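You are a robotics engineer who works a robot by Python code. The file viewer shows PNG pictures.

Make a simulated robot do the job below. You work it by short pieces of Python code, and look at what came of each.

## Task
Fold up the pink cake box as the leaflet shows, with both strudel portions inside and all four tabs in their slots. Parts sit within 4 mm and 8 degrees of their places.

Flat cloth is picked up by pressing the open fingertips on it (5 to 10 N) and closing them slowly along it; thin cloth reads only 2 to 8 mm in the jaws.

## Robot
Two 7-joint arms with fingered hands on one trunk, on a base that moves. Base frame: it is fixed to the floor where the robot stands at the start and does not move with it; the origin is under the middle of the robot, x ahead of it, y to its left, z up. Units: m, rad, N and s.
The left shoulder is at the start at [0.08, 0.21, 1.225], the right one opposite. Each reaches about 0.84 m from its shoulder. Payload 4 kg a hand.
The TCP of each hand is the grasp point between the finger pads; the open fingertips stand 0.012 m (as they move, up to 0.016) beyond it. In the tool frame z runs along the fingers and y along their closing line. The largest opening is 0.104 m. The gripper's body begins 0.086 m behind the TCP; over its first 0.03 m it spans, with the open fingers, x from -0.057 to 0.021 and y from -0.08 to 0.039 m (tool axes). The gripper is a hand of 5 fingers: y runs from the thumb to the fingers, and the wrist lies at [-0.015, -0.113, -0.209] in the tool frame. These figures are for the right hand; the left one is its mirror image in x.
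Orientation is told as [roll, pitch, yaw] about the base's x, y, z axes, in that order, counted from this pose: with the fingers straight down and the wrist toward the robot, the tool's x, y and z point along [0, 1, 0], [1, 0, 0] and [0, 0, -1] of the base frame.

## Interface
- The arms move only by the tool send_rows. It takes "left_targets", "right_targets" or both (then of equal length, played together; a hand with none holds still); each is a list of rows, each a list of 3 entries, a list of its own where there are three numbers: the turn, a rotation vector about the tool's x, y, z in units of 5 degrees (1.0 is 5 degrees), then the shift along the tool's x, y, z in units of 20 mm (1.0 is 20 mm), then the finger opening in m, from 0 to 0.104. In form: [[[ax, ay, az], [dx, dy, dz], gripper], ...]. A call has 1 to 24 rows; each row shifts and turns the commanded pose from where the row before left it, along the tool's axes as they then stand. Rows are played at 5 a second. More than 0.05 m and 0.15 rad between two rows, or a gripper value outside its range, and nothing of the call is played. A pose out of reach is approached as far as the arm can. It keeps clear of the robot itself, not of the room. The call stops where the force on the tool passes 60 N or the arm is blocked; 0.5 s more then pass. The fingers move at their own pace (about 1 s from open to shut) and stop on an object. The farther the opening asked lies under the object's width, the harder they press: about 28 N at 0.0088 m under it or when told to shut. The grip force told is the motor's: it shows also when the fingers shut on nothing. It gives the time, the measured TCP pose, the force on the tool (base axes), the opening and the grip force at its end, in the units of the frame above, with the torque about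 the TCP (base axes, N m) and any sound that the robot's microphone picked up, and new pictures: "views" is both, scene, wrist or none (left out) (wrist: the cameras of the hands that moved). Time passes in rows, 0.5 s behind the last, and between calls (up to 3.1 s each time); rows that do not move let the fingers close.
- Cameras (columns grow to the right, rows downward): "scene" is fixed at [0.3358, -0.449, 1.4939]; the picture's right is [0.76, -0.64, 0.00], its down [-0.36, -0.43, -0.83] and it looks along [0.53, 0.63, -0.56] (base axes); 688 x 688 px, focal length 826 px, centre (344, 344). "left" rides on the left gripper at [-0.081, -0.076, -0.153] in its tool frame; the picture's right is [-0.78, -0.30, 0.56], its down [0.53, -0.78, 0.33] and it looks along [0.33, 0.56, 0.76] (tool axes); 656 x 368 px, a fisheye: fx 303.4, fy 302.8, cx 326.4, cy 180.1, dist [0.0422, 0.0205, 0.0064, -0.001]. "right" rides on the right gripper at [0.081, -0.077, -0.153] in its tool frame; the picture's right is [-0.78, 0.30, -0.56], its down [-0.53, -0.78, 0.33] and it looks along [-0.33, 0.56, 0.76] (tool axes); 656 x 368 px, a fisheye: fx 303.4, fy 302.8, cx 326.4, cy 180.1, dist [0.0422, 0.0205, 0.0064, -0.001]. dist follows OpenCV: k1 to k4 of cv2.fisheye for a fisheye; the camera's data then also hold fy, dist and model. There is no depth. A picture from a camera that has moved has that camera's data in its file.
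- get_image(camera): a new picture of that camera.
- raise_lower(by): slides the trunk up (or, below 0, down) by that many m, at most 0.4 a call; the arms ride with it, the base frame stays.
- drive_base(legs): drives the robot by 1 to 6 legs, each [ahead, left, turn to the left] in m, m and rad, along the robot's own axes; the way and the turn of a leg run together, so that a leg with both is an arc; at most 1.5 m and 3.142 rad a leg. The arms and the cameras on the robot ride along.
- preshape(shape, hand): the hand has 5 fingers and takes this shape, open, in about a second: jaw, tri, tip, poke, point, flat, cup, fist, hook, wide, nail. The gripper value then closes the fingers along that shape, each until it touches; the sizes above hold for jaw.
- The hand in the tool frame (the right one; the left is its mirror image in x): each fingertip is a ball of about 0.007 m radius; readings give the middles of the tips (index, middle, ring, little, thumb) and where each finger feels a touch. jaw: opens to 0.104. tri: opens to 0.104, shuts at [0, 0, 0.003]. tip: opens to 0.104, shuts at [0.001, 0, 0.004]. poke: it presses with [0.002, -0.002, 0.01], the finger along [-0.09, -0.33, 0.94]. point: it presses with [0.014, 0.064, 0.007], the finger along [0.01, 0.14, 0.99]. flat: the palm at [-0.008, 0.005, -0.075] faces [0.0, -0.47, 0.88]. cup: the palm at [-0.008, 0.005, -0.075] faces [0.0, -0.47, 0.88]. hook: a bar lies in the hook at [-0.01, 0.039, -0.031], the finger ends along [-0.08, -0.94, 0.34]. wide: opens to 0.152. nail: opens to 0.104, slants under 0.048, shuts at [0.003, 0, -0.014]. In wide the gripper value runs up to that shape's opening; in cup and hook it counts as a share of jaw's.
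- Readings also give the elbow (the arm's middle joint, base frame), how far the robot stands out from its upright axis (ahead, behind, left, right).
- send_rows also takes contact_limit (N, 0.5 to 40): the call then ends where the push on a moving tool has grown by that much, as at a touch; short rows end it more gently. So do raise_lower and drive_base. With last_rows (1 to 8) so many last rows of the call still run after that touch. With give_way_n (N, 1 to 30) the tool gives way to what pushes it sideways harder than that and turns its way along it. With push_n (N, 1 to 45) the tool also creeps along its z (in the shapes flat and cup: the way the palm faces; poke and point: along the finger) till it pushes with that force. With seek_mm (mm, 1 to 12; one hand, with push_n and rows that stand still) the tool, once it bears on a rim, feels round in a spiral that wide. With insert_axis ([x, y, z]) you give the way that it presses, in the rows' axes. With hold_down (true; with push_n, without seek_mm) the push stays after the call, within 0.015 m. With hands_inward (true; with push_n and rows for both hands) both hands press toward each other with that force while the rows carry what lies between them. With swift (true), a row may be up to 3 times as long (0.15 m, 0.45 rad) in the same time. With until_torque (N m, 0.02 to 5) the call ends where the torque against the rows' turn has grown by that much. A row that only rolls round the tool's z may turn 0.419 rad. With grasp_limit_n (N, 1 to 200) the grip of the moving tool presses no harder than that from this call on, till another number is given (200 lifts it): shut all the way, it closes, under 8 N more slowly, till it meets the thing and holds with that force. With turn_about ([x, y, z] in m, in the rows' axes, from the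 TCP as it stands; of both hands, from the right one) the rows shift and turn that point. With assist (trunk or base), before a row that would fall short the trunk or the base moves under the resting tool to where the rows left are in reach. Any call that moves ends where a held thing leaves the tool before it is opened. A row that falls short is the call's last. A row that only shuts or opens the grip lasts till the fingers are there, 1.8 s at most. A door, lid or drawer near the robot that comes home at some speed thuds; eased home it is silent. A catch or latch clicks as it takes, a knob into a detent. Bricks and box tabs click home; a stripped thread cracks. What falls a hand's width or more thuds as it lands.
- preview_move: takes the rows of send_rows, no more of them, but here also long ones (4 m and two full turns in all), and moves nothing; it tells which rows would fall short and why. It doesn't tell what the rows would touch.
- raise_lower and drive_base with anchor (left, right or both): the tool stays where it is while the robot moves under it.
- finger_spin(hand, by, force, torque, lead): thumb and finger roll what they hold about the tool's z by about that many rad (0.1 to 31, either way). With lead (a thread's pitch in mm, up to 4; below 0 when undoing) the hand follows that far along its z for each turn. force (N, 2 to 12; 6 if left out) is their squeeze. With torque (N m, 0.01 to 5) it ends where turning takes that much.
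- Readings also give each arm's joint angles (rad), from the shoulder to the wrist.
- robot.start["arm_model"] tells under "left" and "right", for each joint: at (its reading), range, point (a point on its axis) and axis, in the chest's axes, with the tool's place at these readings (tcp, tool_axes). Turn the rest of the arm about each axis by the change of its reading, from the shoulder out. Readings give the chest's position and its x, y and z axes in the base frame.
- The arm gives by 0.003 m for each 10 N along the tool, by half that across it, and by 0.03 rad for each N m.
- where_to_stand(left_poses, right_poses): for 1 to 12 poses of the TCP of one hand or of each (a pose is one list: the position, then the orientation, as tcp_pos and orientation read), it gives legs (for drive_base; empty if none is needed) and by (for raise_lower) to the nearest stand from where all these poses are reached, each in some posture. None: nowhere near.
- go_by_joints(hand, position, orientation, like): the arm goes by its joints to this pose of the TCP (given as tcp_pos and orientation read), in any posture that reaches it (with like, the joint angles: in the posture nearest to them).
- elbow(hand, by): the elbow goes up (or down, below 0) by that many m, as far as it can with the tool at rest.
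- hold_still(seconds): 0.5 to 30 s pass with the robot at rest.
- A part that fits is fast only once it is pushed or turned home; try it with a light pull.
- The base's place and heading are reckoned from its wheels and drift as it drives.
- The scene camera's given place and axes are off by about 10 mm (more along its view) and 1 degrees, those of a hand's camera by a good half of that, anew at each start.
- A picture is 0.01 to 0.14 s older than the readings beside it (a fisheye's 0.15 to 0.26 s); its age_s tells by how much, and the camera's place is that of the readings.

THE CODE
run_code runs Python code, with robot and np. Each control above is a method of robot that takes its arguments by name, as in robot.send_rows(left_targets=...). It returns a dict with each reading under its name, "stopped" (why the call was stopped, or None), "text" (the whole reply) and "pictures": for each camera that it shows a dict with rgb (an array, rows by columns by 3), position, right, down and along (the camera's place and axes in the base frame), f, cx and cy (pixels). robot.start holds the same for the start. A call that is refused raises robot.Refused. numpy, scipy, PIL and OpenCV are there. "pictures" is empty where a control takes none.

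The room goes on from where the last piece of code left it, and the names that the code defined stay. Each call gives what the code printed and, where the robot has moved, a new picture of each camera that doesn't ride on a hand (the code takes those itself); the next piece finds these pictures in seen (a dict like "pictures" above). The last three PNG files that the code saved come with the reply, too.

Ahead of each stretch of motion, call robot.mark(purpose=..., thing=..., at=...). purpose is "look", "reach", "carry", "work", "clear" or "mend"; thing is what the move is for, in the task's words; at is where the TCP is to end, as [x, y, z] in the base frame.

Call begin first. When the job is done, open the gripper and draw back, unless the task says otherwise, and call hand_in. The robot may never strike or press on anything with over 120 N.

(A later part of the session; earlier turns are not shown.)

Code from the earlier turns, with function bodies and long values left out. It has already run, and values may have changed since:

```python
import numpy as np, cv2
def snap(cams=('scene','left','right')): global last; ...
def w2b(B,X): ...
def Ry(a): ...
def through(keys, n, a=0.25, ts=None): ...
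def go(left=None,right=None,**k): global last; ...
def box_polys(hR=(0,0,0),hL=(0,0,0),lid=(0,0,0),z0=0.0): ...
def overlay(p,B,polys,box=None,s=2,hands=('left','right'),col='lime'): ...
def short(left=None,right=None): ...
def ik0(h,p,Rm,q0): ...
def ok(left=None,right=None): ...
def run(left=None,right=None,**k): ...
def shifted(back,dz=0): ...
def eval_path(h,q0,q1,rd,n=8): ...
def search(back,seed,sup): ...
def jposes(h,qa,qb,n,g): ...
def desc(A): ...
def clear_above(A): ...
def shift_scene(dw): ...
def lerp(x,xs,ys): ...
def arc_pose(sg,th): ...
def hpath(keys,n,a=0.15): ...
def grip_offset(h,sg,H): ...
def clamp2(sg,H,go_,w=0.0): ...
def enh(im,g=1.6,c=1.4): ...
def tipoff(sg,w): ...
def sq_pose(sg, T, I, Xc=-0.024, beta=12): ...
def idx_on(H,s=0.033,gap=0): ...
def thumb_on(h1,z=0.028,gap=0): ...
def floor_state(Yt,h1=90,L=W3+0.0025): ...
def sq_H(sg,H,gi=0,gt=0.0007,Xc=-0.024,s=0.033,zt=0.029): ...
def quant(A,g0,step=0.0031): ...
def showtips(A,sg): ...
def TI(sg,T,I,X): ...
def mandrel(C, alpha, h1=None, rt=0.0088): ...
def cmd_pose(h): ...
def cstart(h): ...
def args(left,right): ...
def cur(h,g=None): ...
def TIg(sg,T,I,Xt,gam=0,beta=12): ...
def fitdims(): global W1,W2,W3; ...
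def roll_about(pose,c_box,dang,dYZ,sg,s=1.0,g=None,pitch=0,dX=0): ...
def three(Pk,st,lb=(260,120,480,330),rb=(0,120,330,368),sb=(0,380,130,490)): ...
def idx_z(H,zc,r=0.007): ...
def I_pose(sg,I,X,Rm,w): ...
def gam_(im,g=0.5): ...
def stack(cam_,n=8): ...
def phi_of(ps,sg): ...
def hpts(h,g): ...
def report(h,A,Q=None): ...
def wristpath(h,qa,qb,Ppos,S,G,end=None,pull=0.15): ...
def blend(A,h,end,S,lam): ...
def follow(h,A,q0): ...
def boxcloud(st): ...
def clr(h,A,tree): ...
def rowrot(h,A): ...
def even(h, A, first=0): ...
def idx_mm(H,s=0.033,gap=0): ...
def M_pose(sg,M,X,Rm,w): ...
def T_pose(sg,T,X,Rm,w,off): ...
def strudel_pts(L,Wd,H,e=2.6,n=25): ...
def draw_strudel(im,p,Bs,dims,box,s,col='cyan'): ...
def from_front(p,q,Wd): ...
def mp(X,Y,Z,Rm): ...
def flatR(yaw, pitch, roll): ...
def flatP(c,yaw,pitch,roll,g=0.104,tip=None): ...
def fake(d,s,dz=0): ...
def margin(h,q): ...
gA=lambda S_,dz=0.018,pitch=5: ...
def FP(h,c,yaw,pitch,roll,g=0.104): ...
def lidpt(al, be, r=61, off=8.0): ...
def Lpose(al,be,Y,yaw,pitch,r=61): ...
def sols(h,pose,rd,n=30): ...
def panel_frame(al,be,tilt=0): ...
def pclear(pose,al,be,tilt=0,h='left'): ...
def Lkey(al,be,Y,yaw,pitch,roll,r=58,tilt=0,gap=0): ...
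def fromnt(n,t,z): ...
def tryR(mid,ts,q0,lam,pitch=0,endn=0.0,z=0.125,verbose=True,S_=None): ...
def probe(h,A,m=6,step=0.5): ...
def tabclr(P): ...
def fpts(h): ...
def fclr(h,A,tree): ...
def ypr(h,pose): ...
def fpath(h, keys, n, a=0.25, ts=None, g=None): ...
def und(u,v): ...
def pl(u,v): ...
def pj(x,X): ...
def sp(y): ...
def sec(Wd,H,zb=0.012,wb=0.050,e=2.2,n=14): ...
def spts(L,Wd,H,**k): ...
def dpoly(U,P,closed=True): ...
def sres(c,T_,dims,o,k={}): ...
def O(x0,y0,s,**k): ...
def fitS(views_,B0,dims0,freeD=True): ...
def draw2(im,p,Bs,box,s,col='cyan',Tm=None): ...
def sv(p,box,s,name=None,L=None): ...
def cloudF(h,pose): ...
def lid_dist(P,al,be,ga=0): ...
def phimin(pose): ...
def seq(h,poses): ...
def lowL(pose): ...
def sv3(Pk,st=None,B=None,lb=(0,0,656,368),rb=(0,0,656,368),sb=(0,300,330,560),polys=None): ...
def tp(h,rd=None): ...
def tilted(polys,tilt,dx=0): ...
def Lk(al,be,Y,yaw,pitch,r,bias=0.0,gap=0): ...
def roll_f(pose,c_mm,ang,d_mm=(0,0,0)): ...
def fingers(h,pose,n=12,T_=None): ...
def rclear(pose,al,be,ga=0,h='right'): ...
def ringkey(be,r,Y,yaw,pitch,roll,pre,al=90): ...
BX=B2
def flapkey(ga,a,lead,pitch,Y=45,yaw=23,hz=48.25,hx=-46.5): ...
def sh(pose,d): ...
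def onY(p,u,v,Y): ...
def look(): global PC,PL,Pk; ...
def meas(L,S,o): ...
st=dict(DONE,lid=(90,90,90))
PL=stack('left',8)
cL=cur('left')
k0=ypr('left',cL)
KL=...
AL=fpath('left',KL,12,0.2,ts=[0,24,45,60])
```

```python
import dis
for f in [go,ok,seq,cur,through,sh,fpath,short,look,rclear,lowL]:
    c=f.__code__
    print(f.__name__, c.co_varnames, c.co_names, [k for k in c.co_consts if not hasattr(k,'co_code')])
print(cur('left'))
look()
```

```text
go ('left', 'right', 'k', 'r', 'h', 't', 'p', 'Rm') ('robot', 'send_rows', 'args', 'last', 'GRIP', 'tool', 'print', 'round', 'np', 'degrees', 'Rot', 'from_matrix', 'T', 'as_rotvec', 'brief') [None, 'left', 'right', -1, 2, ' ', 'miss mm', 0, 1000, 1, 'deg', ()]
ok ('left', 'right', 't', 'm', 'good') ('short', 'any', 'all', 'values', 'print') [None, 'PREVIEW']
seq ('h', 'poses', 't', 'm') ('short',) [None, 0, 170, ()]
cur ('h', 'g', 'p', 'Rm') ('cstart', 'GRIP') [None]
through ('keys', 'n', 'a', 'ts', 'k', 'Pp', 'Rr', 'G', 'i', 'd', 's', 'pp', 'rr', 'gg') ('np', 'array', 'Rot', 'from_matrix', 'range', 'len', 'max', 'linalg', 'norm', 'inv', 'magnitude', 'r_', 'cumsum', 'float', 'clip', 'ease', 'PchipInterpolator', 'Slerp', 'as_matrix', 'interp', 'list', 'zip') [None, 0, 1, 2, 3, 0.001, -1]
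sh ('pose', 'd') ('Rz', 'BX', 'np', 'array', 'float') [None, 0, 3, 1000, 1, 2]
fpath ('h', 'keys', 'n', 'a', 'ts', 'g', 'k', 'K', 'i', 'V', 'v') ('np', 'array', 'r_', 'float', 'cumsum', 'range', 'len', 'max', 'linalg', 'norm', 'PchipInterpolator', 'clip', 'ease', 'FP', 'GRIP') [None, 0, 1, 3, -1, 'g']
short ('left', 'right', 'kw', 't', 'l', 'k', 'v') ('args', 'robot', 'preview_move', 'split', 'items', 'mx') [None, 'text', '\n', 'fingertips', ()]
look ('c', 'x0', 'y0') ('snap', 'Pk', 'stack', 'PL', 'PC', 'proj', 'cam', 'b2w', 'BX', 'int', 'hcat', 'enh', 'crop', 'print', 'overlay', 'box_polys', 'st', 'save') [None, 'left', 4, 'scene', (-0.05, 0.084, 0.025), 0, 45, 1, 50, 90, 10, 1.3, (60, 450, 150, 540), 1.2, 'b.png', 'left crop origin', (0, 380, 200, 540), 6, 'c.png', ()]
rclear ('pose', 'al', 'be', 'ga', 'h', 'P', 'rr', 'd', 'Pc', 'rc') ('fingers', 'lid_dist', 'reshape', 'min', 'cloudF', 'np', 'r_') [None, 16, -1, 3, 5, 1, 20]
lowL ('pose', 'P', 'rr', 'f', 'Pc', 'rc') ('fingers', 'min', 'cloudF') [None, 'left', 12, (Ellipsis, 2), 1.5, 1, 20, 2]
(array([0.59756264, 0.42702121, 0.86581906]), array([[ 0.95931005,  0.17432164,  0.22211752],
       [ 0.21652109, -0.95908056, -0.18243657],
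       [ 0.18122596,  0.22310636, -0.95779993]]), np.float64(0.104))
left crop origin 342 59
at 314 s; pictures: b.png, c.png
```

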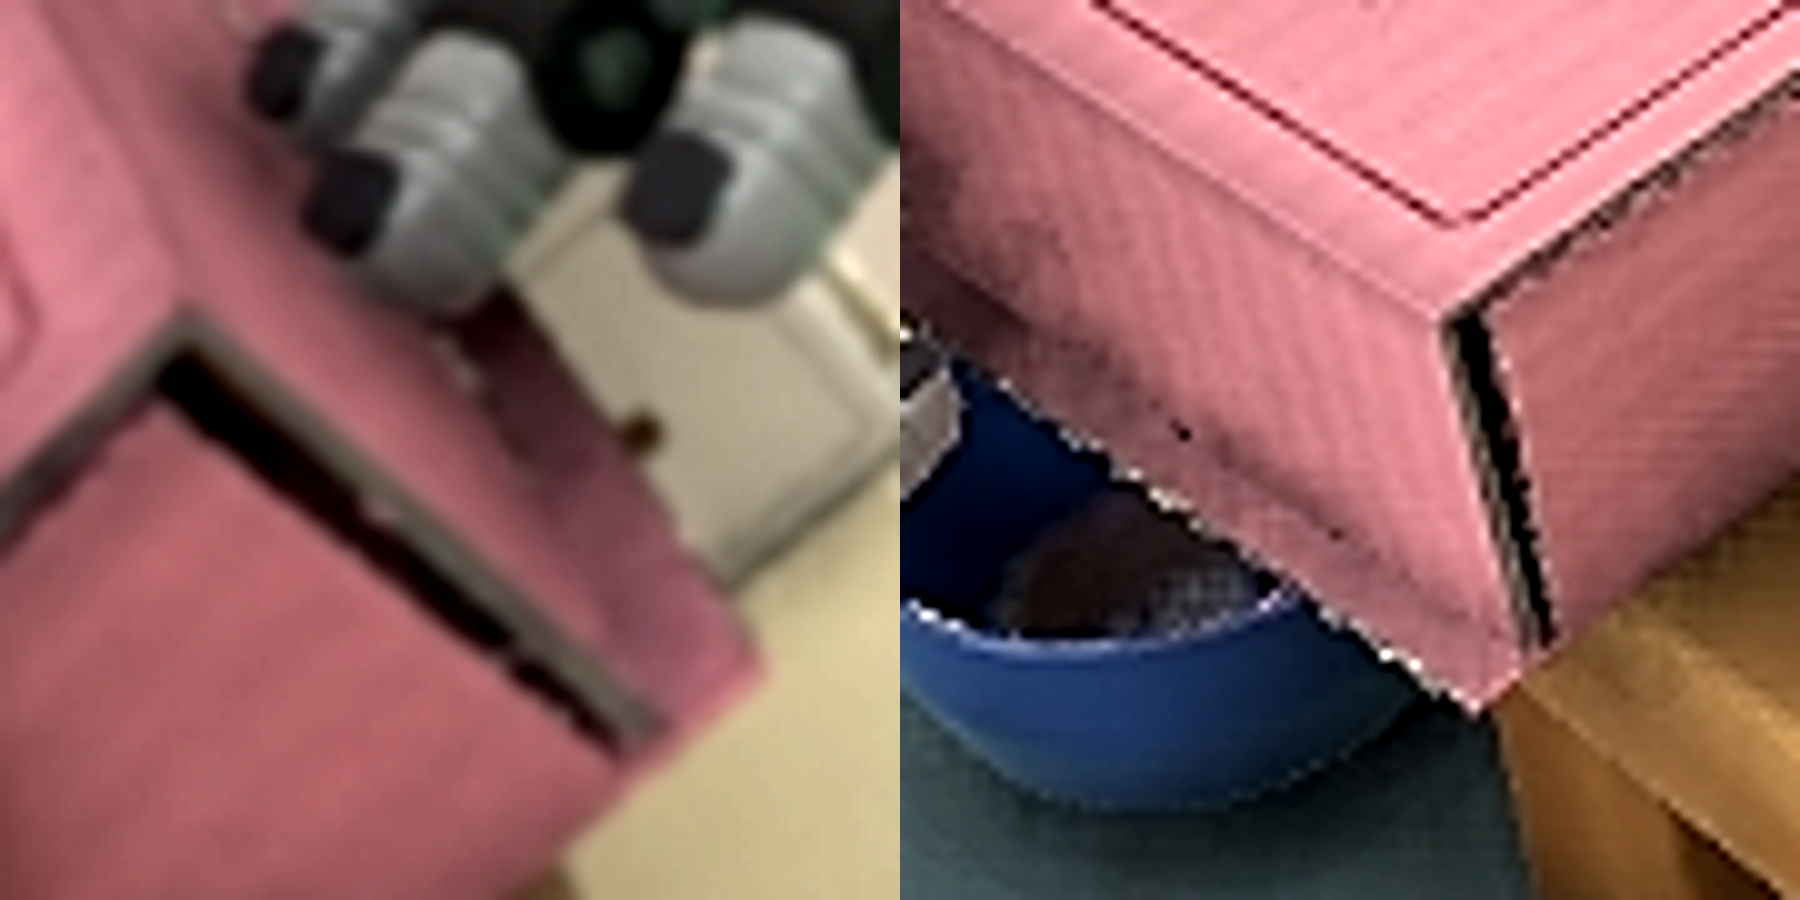

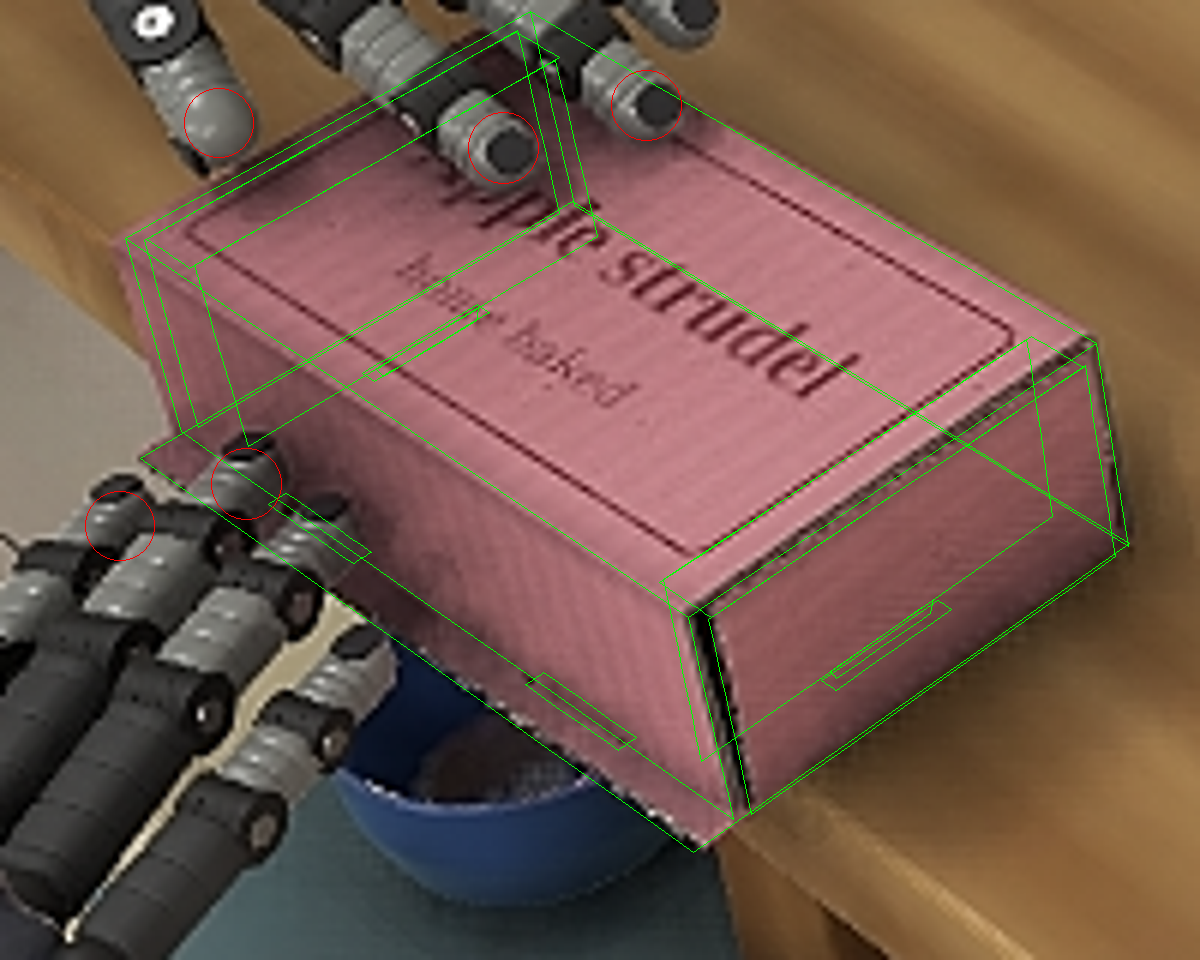

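```python
c0=cur('left')
L=through([c0,sh(c0,(0,4,42))],6)
print([np.round(ypr('left',p)[0],1) for p in L])
robot.mark(purpose="clear",thing="cake box lid",at=[float(x) for x in L[-1][0]])
r=run(left=L)
print(tp('left')); print(tp('right'))
look()
```

```text
[array([30.6, 32. , 52.2]), array([30.6, 32.8, 60.6]), array([30.6, 33.6, 69.1]), array([30.6, 34.4, 77.5]), array([30.6, 35.2, 86. ]), array([30.6, 35.6, 90.1])]
  left miss mm [ 0.9 -1.6  3. ] deg [ 1.4  0.5 -0.4]
t 315.5 stopped: None
  left nt [0.0465 0.3498 0.9108] F [0.0, -0.1, 0.5] T [-0.01, 0.03, 0.02] w 0.0003 grip 0.0 q [0.44, 0.483, -0.487, 1.567, 1.037, -1.602, -1.274]
  right nt [-0.0835  0.2309  0.7889] F [-0.4, -0.2, 0.2] T [-0.01, 0.01, 0.03] w 0.0001 grip 0.1 q [-0.965, -0.541, 0.045, 1.639, -2.035, -0.572, 2.108]
  > left joints allow a turn about the tool's z of: [2.443, -2.793]
[[  7.8  43.5  90. ]
 [ 31.6  34.   86.6]
 [ 52.2  42.8  97.7]
 [ 71.3  68.2 109.1]
 [-24.9  84.8  98.7]]
[[ -70.    60.4    9.1]
 [ -52.    43.1   15. ]
 [ -53.5   18.9   16.5]
 [ -67.2  -10.9   11.9]
 [-121.5   68.1   -4.7]]
left crop origin 372 84
at 315 s; pictures: scene, b.png, c.png
```

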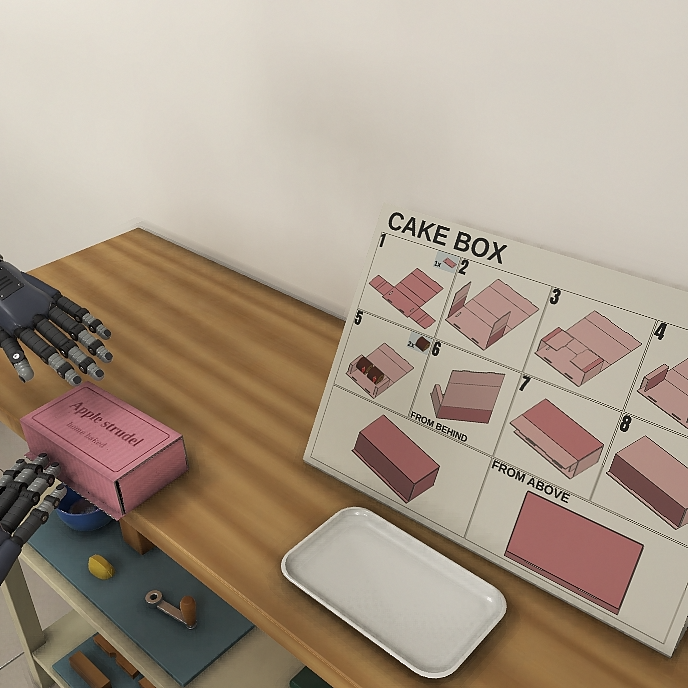

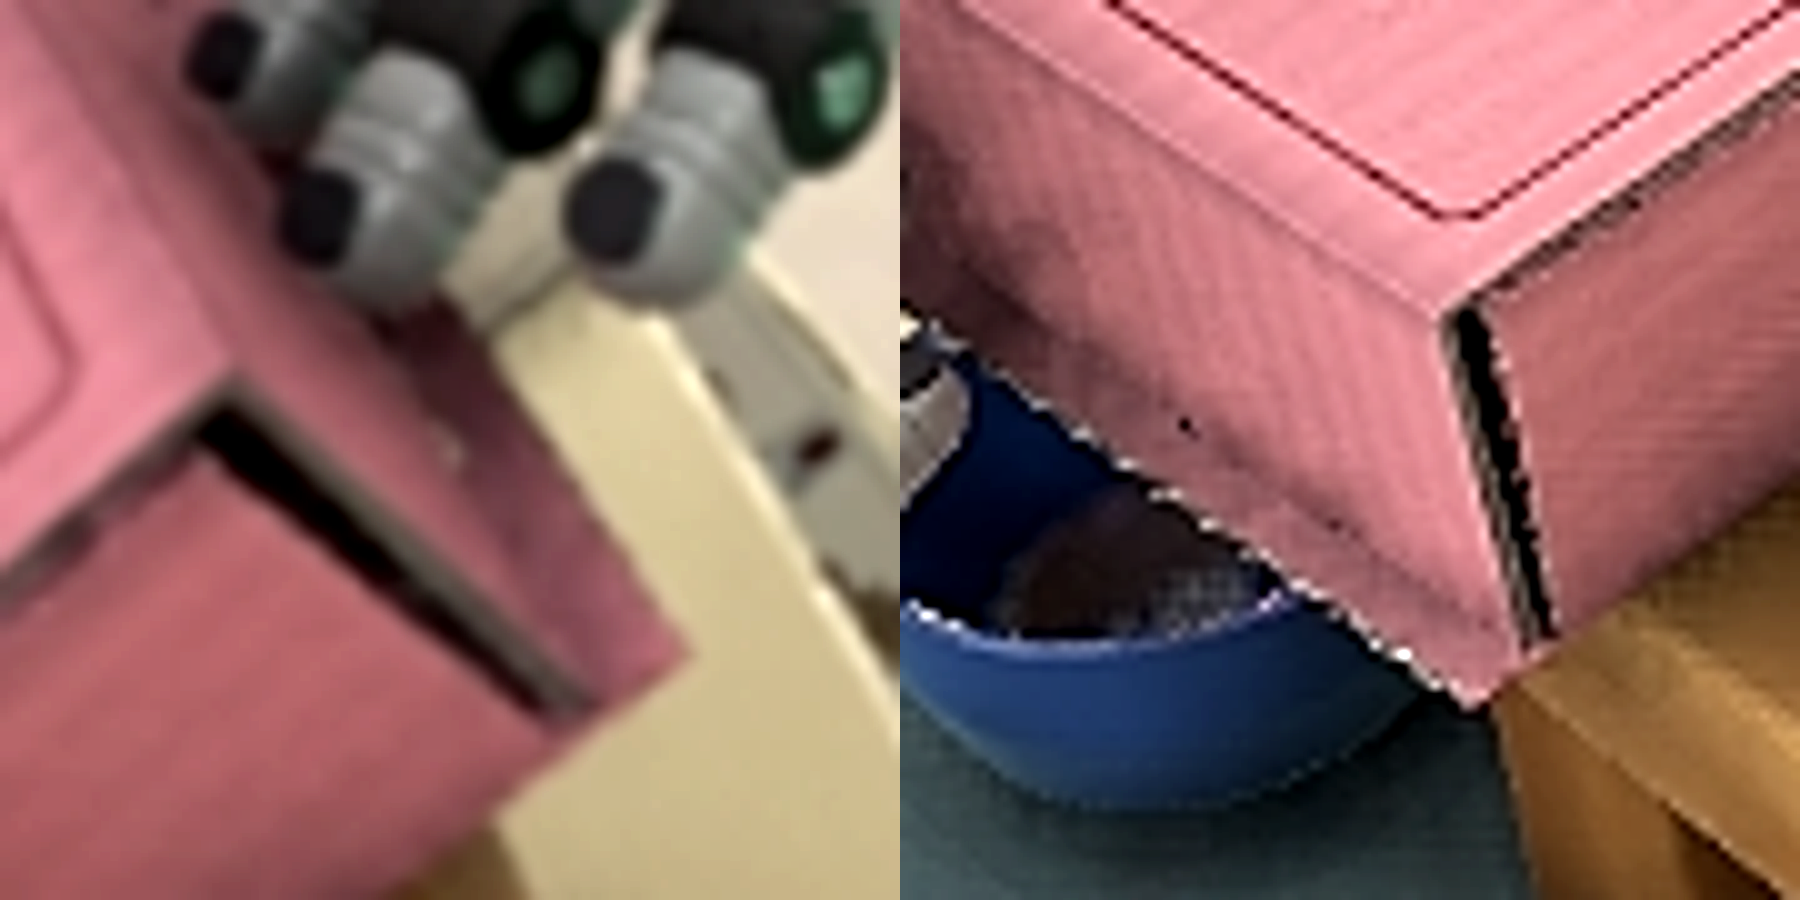

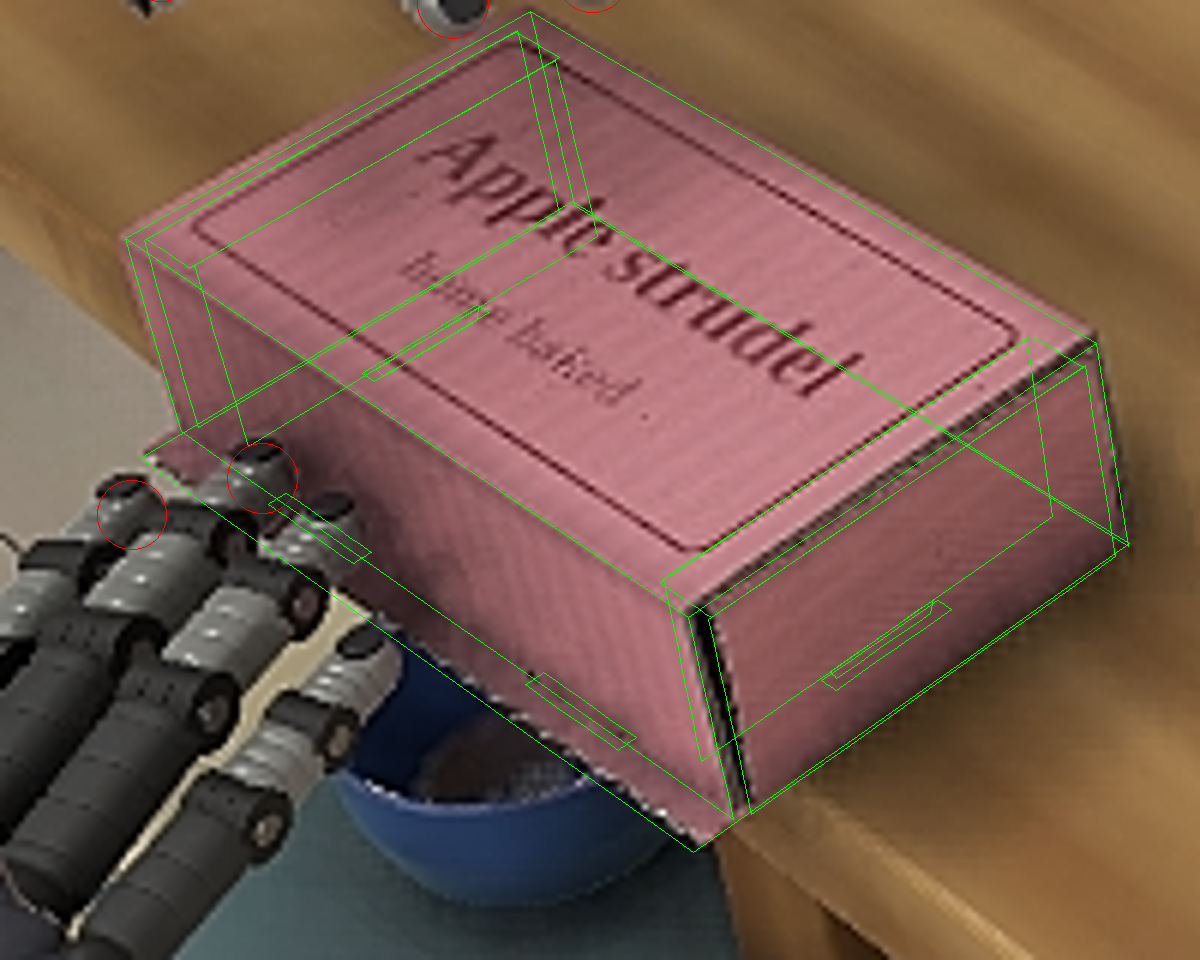

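```python
Pk=snap()
from PIL import Image
for k in ['left','right']:
    im=Image.fromarray(Pk[k]['rgb']).resize((656*2,368*2),Image.BICUBIC); im.save(f'{k}_full.png')
    print(k, np.round(w2b(BX,np.array(Pk[k]['position']))*1000,1))
```

```text
left [-82.6 236.9 167.6]
right [-294.9   45.3  -25.5]
at 315 s; pictures: left_full.png, right_full.png
```

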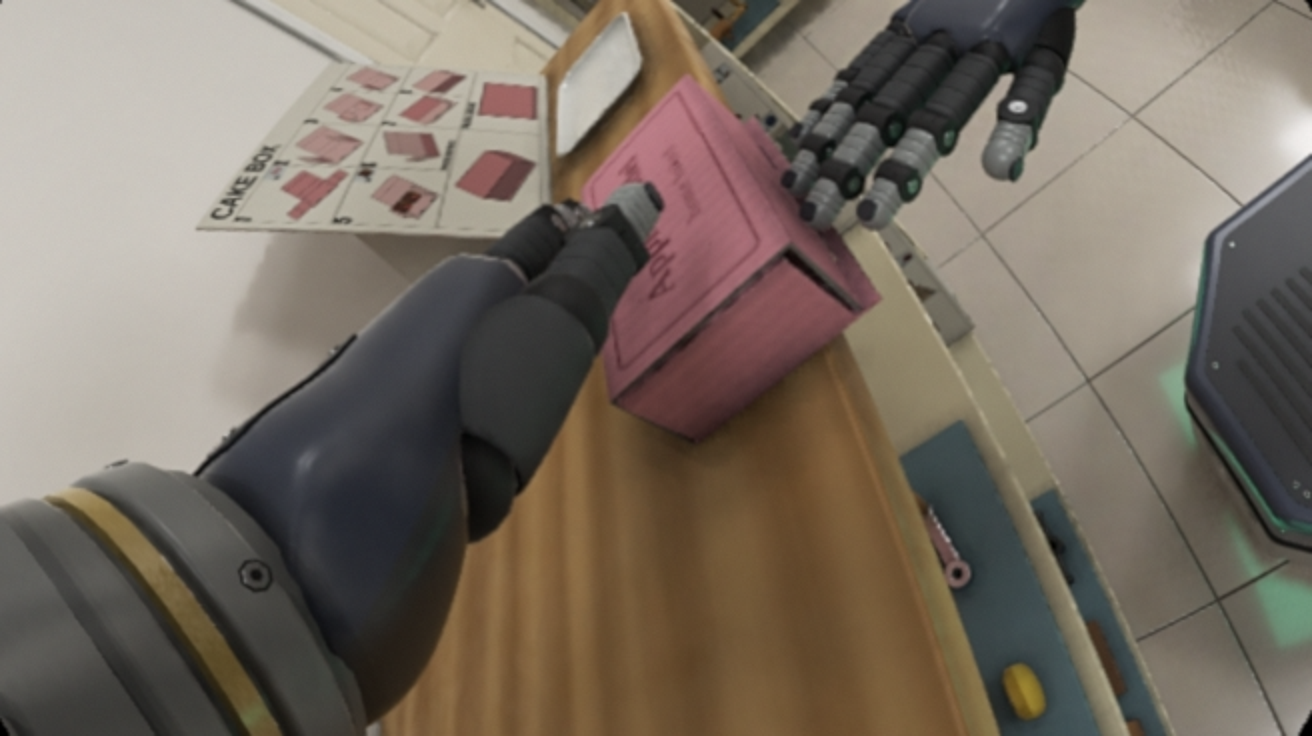

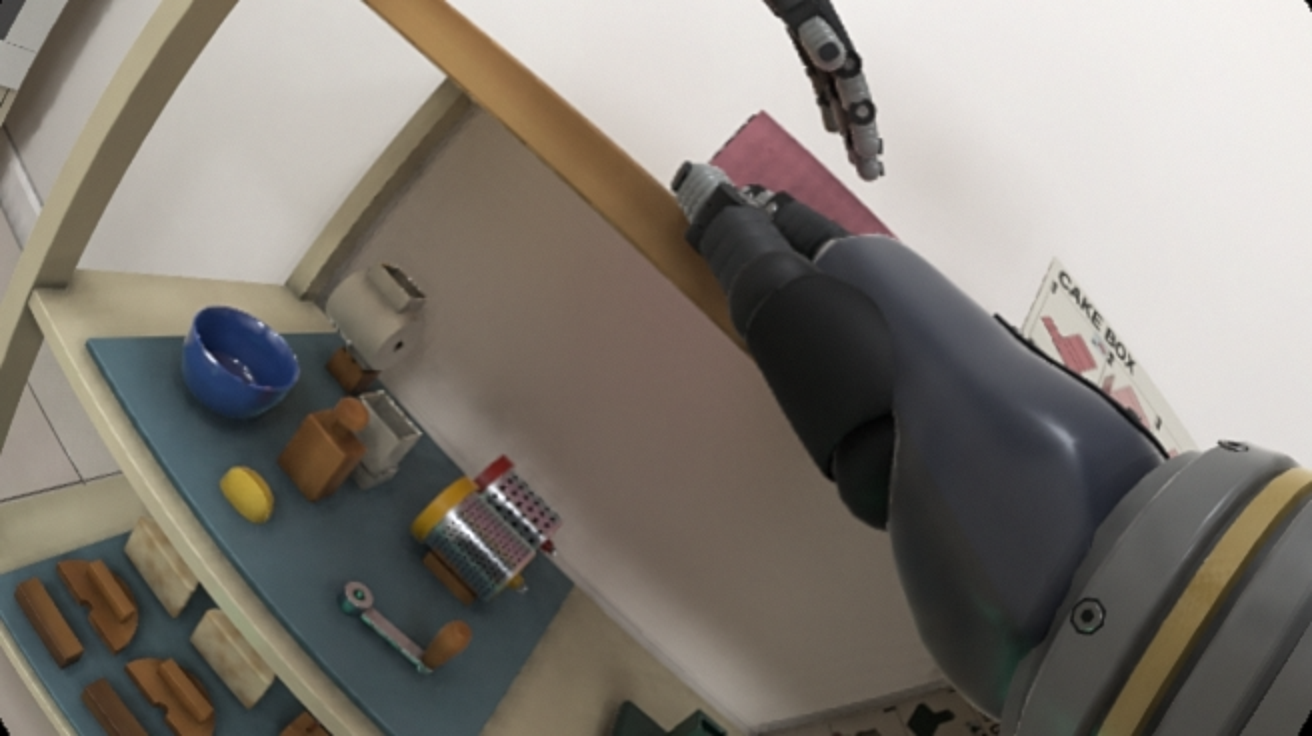

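```python
c0=cur('right')
tip,y0,p0,r0=ypr('right',c0)
keys=[(tip,y0,p0,r0),(tip+np.array([22,-4.5,-0.8]),y0,-9,-5.5),(tip+np.array([45,-9,-1.5]),y0,-2,-4)]
Rp=[FP('right',*k) for k in keys]
R=through(Rp,12)
TYn=BX[3]-np.radians(3.1)
for p in [c0]+R:
    P,rr=fingers('right',p)
    P=np.array(P); rr=np.array(rr)
    print(np.round(ypr('right',p)[0],1), P.shape, rr.shape, np.round(P[:,-1],0).tolist())
    break
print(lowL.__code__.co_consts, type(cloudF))
try:
    import dis; dis.dis(lowL)
except Exception as e: print(e)
print(short(right=R))
```

```text
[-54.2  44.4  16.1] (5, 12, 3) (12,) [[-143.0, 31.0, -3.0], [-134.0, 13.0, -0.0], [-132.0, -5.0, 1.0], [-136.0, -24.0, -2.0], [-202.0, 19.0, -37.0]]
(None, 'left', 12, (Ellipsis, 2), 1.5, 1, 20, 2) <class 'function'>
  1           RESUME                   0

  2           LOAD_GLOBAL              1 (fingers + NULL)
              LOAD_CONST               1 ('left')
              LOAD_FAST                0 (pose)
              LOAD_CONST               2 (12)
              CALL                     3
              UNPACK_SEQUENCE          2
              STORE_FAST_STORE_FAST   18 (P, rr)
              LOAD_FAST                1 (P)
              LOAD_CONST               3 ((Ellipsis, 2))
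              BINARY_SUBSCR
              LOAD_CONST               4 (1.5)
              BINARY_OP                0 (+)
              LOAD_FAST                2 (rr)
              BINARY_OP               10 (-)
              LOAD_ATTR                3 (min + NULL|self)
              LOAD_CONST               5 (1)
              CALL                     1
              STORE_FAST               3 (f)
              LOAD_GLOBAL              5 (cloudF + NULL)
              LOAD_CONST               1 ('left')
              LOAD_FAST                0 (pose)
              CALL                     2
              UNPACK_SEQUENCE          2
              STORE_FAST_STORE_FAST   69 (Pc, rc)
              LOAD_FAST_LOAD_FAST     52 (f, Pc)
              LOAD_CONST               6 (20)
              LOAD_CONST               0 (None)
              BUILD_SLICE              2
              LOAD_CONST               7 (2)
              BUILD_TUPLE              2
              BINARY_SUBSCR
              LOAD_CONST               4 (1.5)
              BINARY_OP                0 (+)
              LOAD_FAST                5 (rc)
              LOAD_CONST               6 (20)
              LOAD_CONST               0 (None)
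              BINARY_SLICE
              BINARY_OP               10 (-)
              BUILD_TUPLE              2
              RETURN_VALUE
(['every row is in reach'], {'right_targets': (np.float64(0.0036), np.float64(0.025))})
at 315 s; pictures: scene
```

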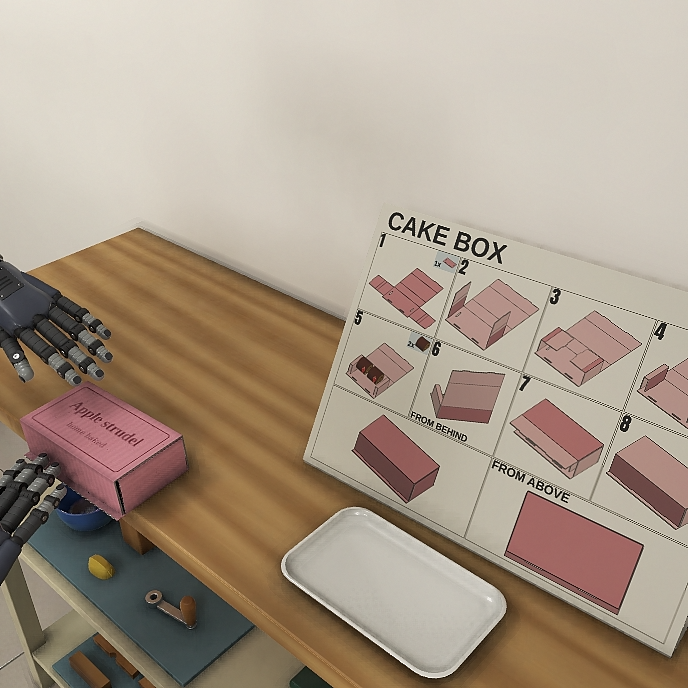

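```python
def tclr(h,pose):
    P,rr=fingers(h,pose,12); Pc,rc=cloudF(h,pose)
    def d(Q,r):
        # table: X > -31 + Y*tan(3.1deg), z < -1.5
        dx=np.maximum((-31+Q[...,1]*np.tan(np.radians(3.1)))-Q[...,0],0); dz=np.maximum(Q[...,2]+1.5,0)
        return np.hypot(dx,dz)-r
    return np.round(d(P,rr).min(1),1), round(float(d(Pc[20:],rc[20:]).min()),1), np.round(P[:,0],0)
for p in [c0]+R:
    a,b,t=tclr('right',p); print(a,b,t[1].tolist(),t[2].tolist(),t[0].tolist(),t[3].tolist())
```

```text
[39.9 24.8 24.6 33.8 89.8] 109.9 [-54.0, 44.0, 16.0] [-55.0, 20.0, 16.0] [-73.0, 61.0, 10.0] [-69.0, -11.0, 12.0]
[38.6 23.6 23.4 32.6 88.5] 108.6 [-53.0, 44.0, 16.0] [-54.0, 20.0, 16.0] [-71.0, 60.0, 10.0] [-68.0, -11.0, 12.0]
[35.9 21.2 21.1 30.  85.9] 105.9 [-50.0, 43.0, 16.0] [-51.0, 20.0, 16.0] [-68.0, 60.0, 10.0] [-65.0, -12.0, 13.0]
[31.8 17.9 17.9 26.3 81.9] 101.8 [-46.0, 43.0, 16.0] [-47.0, 19.0, 16.0] [-64.0, 59.0, 10.0] [-61.0, -13.0, 13.0]
[27.8 14.8 15.  22.6 77.8] 97.6 [-41.0, 42.0, 16.0] [-42.0, 18.0, 16.0] [-60.0, 58.0, 10.0] [-56.0, -14.0, 14.0]
[23.7 12.4 12.8 19.1 73.6] 93.5 [-37.0, 41.0, 15.0] [-38.0, 17.0, 16.0] [-55.0, 57.0, 11.0] [-52.0, -14.0, 14.0]
[19.8 10.8 11.5 16.1 69.5] 89.3 [-32.0, 40.0, 15.0] [-33.0, 16.0, 16.0] [-51.0, 56.0, 11.0] [-47.0, -15.0, 15.0]
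[16.1 10.4 11.3 13.6 65.3] 85.1 [-27.0, 39.0, 15.0] [-28.0, 15.0, 16.0] [-47.0, 55.0, 11.0] [-43.0, -16.0, 15.0]
[12.6 10.2 11.3 12.  61. ] 80.9 [-23.0, 38.0, 15.0] [-24.0, 14.0, 16.0] [-42.0, 54.0, 11.0] [-38.0, -17.0, 16.0]
[ 9.8 10.1 11.3 11.5 56.8] 76.8 [-18.0, 37.0, 15.0] [-19.0, 13.0, 16.0] [-38.0, 53.0, 11.0] [-33.0, -18.0, 16.0]
[ 7.8 10.  11.3 11.9 52.7] 72.8 [-14.0, 36.0, 15.0] [-14.0, 12.0, 16.0] [-33.0, 52.0, 12.0] [-29.0, -19.0, 17.0]
[ 7.2  9.9 11.3 12.2 50. ] 70.2 [-11.0, 36.0, 15.0] [-11.0, 12.0, 16.0] [-30.0, 52.0, 12.0] [-26.0, -20.0, 17.0]
[ 7.2  9.8 11.3 12.4 48.6] 69.0 [-9.0, 35.0, 15.0] [-10.0, 12.0, 16.0] [-29.0, 51.0, 12.0] [-24.0, -20.0, 17.0]
at 315 s; pictures: none, as the robot has not moved
```

```python
robot.mark(purpose="work",thing="closed cake box, pushed back onto the table",at=[float(x) for x in R[-1][0]])
r=run(right=R,contact_limit=6)
print(tp('right'))
print([l for l in r['text'].split('\n') if 'sound' in l.lower() or 'touch' in l.lower()])
Pk=snap()
from PIL import Image
Image.fromarray(Pk['scene']['rgb'][350:540,0:260]).resize((260*5,190*5),Image.BICUBIC).save('a.png')
Image.fromarray(Pk['left']['rgb'][0:260,230:490]).resize((260*4,260*4),Image.BICUBIC).save('b.png')
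```

```text
right miss mm [ 0.8 -0.3  0.6] deg [-0.3  0.  -0.2]
t 318.4 stopped: None
  left nt [0.0466 0.3498 0.9105] F [-0.1, -0.1, 0.3] T [0.0, -0.01, -0.03] w 0.0003 grip 0.0 q [0.44, 0.483, -0.487, 1.567, 1.037, -1.602, -1.276]
  right nt [-0.0579  0.219   0.8064] F [0.4, -0.1, -0.4] T [0.0, 0.02, 0.0] w 0.0001 grip 0.2 q [-0.909, -0.501, 0.192, 1.857, -0.834, -0.344, 0.937]
  > right joints allow a turn about the tool's z of: [2.618, -0.698]
[[-27.   51.6  11.9]
 [ -8.9  33.9  16.6]
 [ -9.5   9.7  15. ]
 [-23.  -19.4  17.9]
 [-80.5  58.7  10.5]]
[]
at 318 s; pictures: scene, a.png, b.png
```

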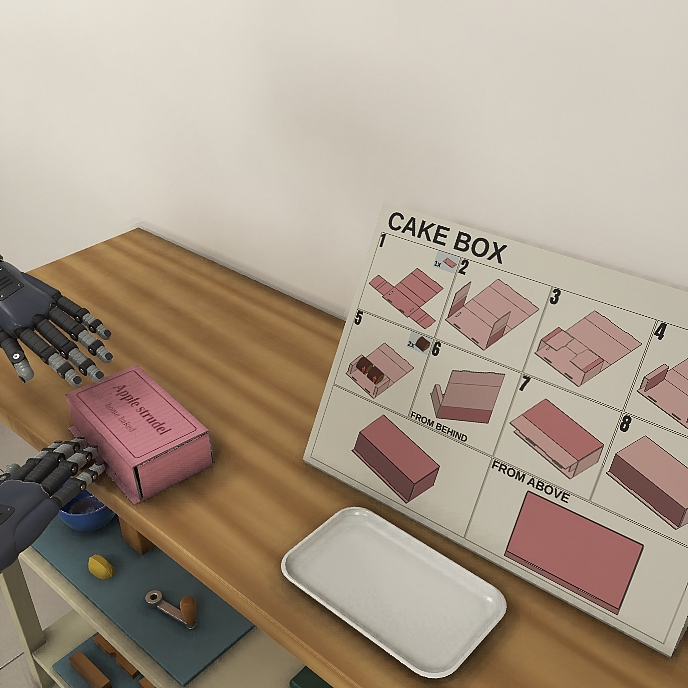

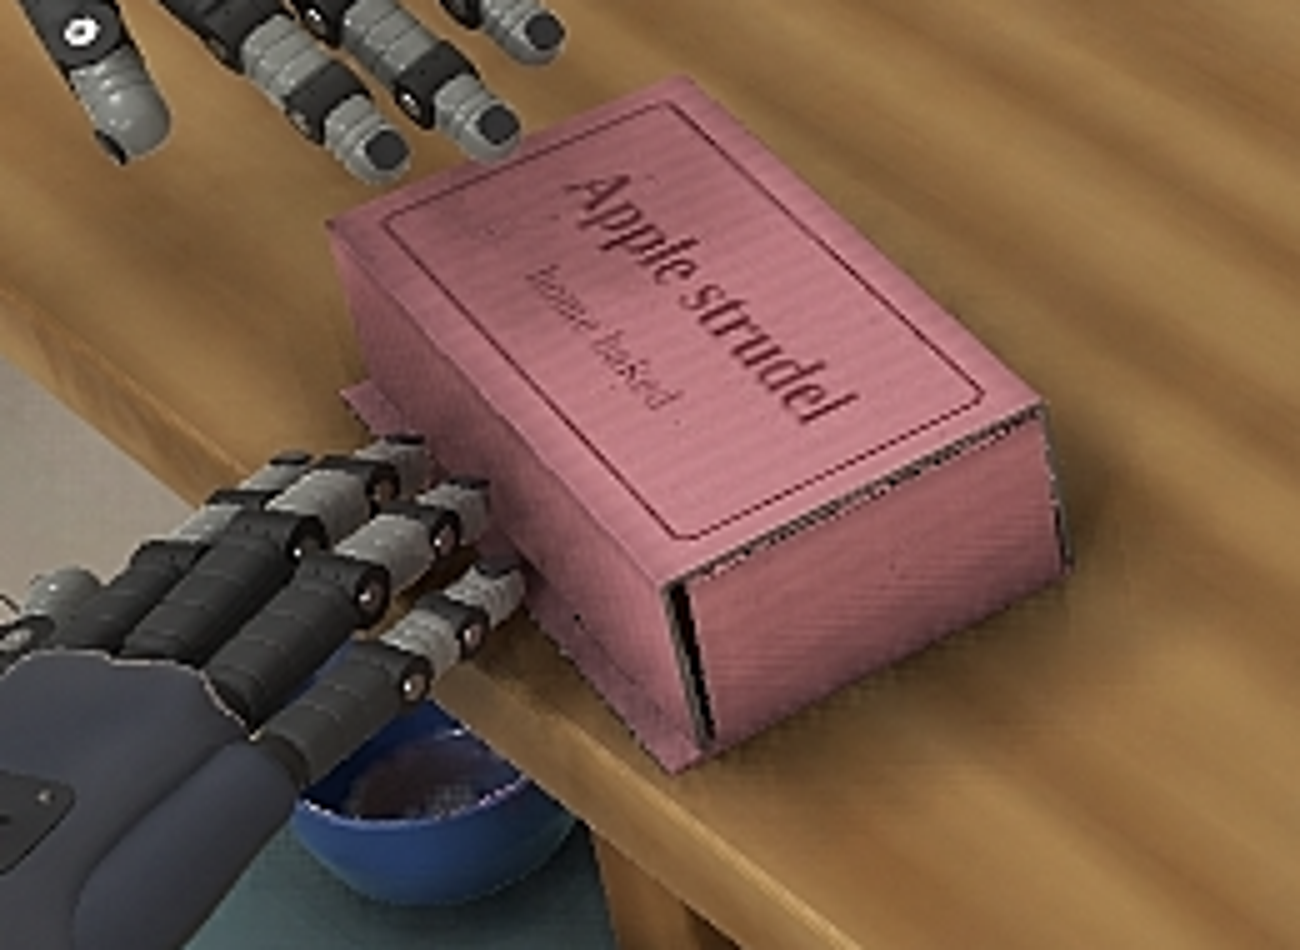

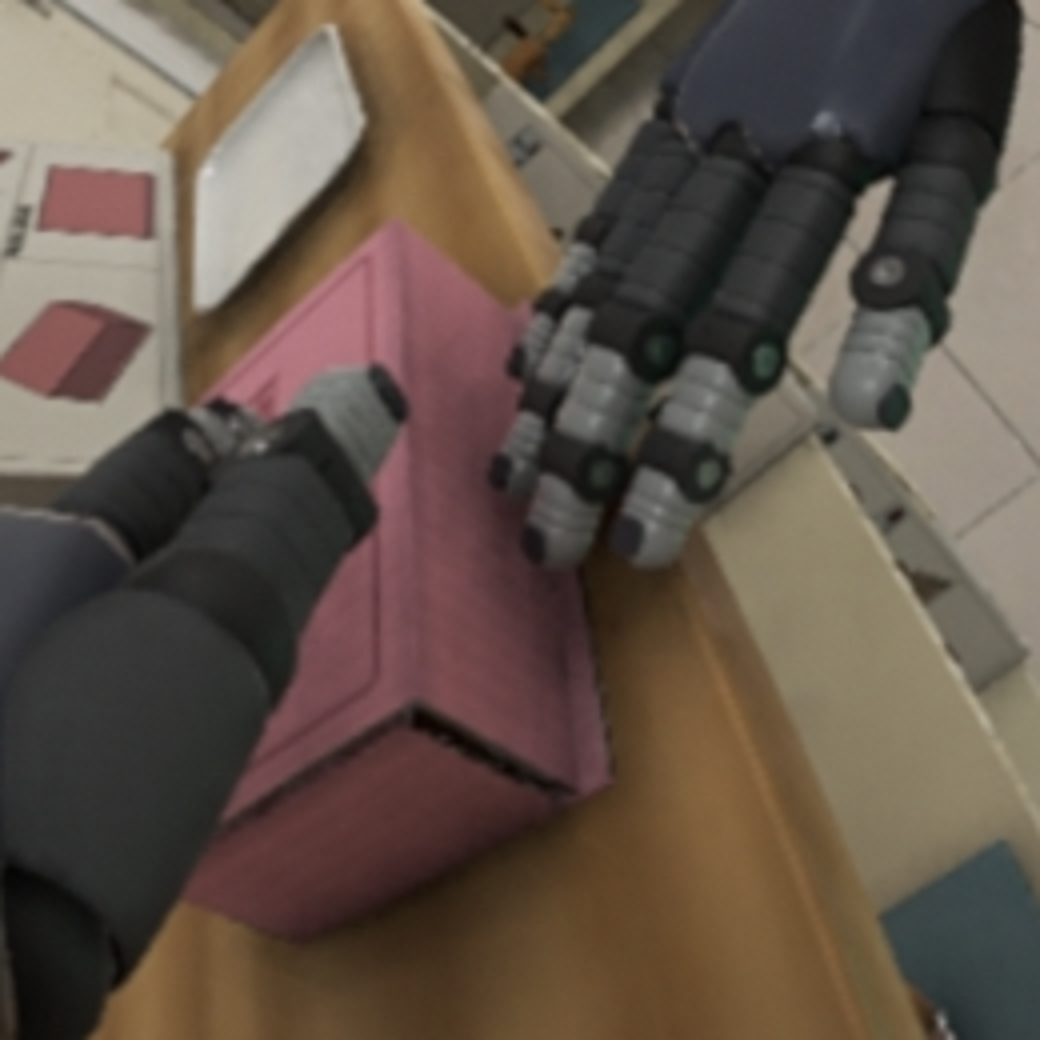

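```python
cr=cur('right'); cl=cur('left')
tr,yr,pr,rr_=ypr('right',cr); tl,yl,pl,rl=ypr('left',cl)
print(tr,yr,pr,rr_,tl,yl,pl,rl)
R=through([cr,FP('right',tr+np.array([-35,-6,6]),yr,0,rr_),FP('right',(-125,-25,70),yr,8,rr_)],10)
L=through([cl,FP('left',(-15,140,150),yl+6,pl,rl)],10)
print(short(L,R))
for p in R: print(np.round(ypr('right',p)[0],0), tclr('right',p)[:2])
```

```text
[-8.80373368 35.33741455 14.26410725] 22.68776204139671 -1.8328314122448077 -4.2248825913181305 [30.66079071 34.57786805 90.01392113] -85.37817679675996 16.131149046599813 10.639086358290063
(['every row is in reach'], {'left_targets': (np.float64(0.0162), np.float64(0.013)), 'right_targets': (np.float64(0.021), np.float64(0.022))})
[-15.  35.  15.] (array([ 9. , 10.2, 11.8, 13.2, 54.7]), 75.4)
[-29.  33.  17.] (array([19.7, 12.2, 13.9, 18.8, 68.9]), 89.5)
[-46.  29.  21.] (array([35.6, 21.4, 22.7, 32.5, 85.9]), 106.6)
[-61.  23.  26.] (array([ 50.8,  34.8,  35.8,  47.2, 101.4]), 122.4)
[-75.  16.  32.] (array([ 66.2,  49.5,  50.4,  62.4, 116.8]), 138.1)
[-89.   8.  39.] (array([ 81.6,  64.6,  65.5,  77.9, 132. ]), 153.7)
[-102.   -1.   48.] (array([ 96.7,  79.7,  80.7,  93.3, 146.9]), 168.9)
[-114.  -11.   58.] (array([111.5,  94.6,  95.8, 108.6, 161.3]), 183.8)
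[-122.  -20.   66.] (array([122.3, 105.6, 106.9, 119.8, 171.9]), 194.7)
[-125.  -25.   70.] (array([127.3, 110.7, 112.1, 125. , 176.7]), 199.7)
at 318 s; pictures: scene
```

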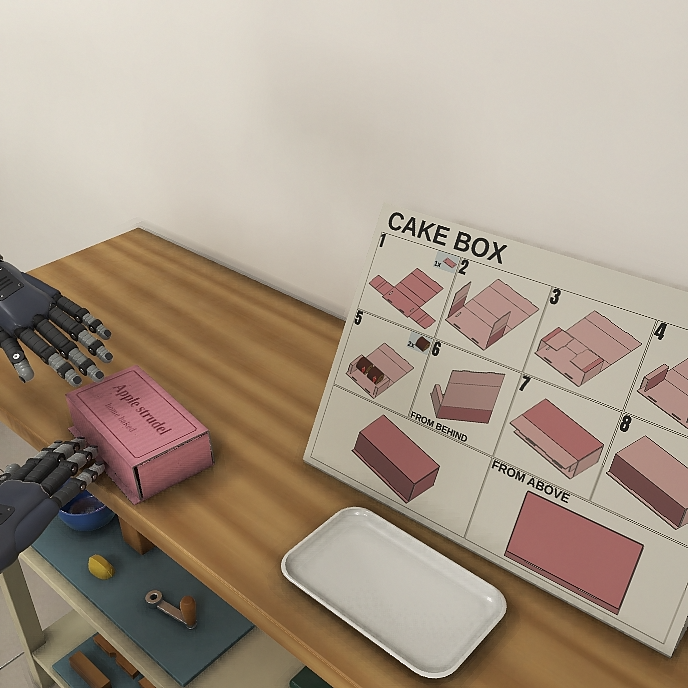

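```python
L=through([cl,FP('left',(45,125,170),yl,pl,rl)],10)
robot.mark(purpose="clear",thing="closed cake box",at=[float(x) for x in R[-1][0]])
r=run(L,R)
print(tp('left')); print(tp('right'))
Pk=snap()
Image.fromarray(Pk['scene']['rgb'][355:525,45:235]).resize((190*7,170*7),Image.BICUBIC).save('a.png')
for k in ['left','right']:
    Image.fromarray(Pk[k]['rgb']).resize((656*2,368*2),Image.BICUBIC).save(f'{k}_full.png')
```

```text
left miss mm [ 0.6 -0.8  1.1] deg [-0. -0. -0.]
  right miss mm [ 0.2 -1.8 -0.9] deg [ 0.3 -0.   0.2]
t 320.9 stopped: None
  left nt [0.0564 0.4417 0.9913] F [-0.5, -0.6, 0.2] T [0.0, -0.01, 0.0] w 0.0003 grip 0.1 q [0.585, 0.709, -0.401, 1.534, 1.21, -1.85, -1.244]
  right nt [-0.1809  0.1463  0.8757] F [0.2, -0.6, -0.4] T [-0.01, -0.03, -0.01] w 0.0001 grip 0.0 q [-0.864, -1.066, 0.052, 2.347, -0.789, -0.457, 0.923]
  > left joints allow a turn about the tool's z of: [2.269, -2.443]
  > right joints allow a turn about the tool's z of: [1.396, -0.349]
[[ 22.7 134.8 170.7]
 [ 47.3 126.  167.1]
 [ 67.1 134.1 178.4]
 [ 86.2 159.5 189.7]
 [ -9.6 177.2 178.9]]
[[-144.5  -10.3   68.3]
 [-125.7  -27.7   71.1]
 [-127.   -50.7   68.6]
 [-138.9  -80.8   78. ]
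 [-197.5   -3.3   74.8]]
at 321 s; pictures: scene, a.png, left_full.png, right_full.png
```

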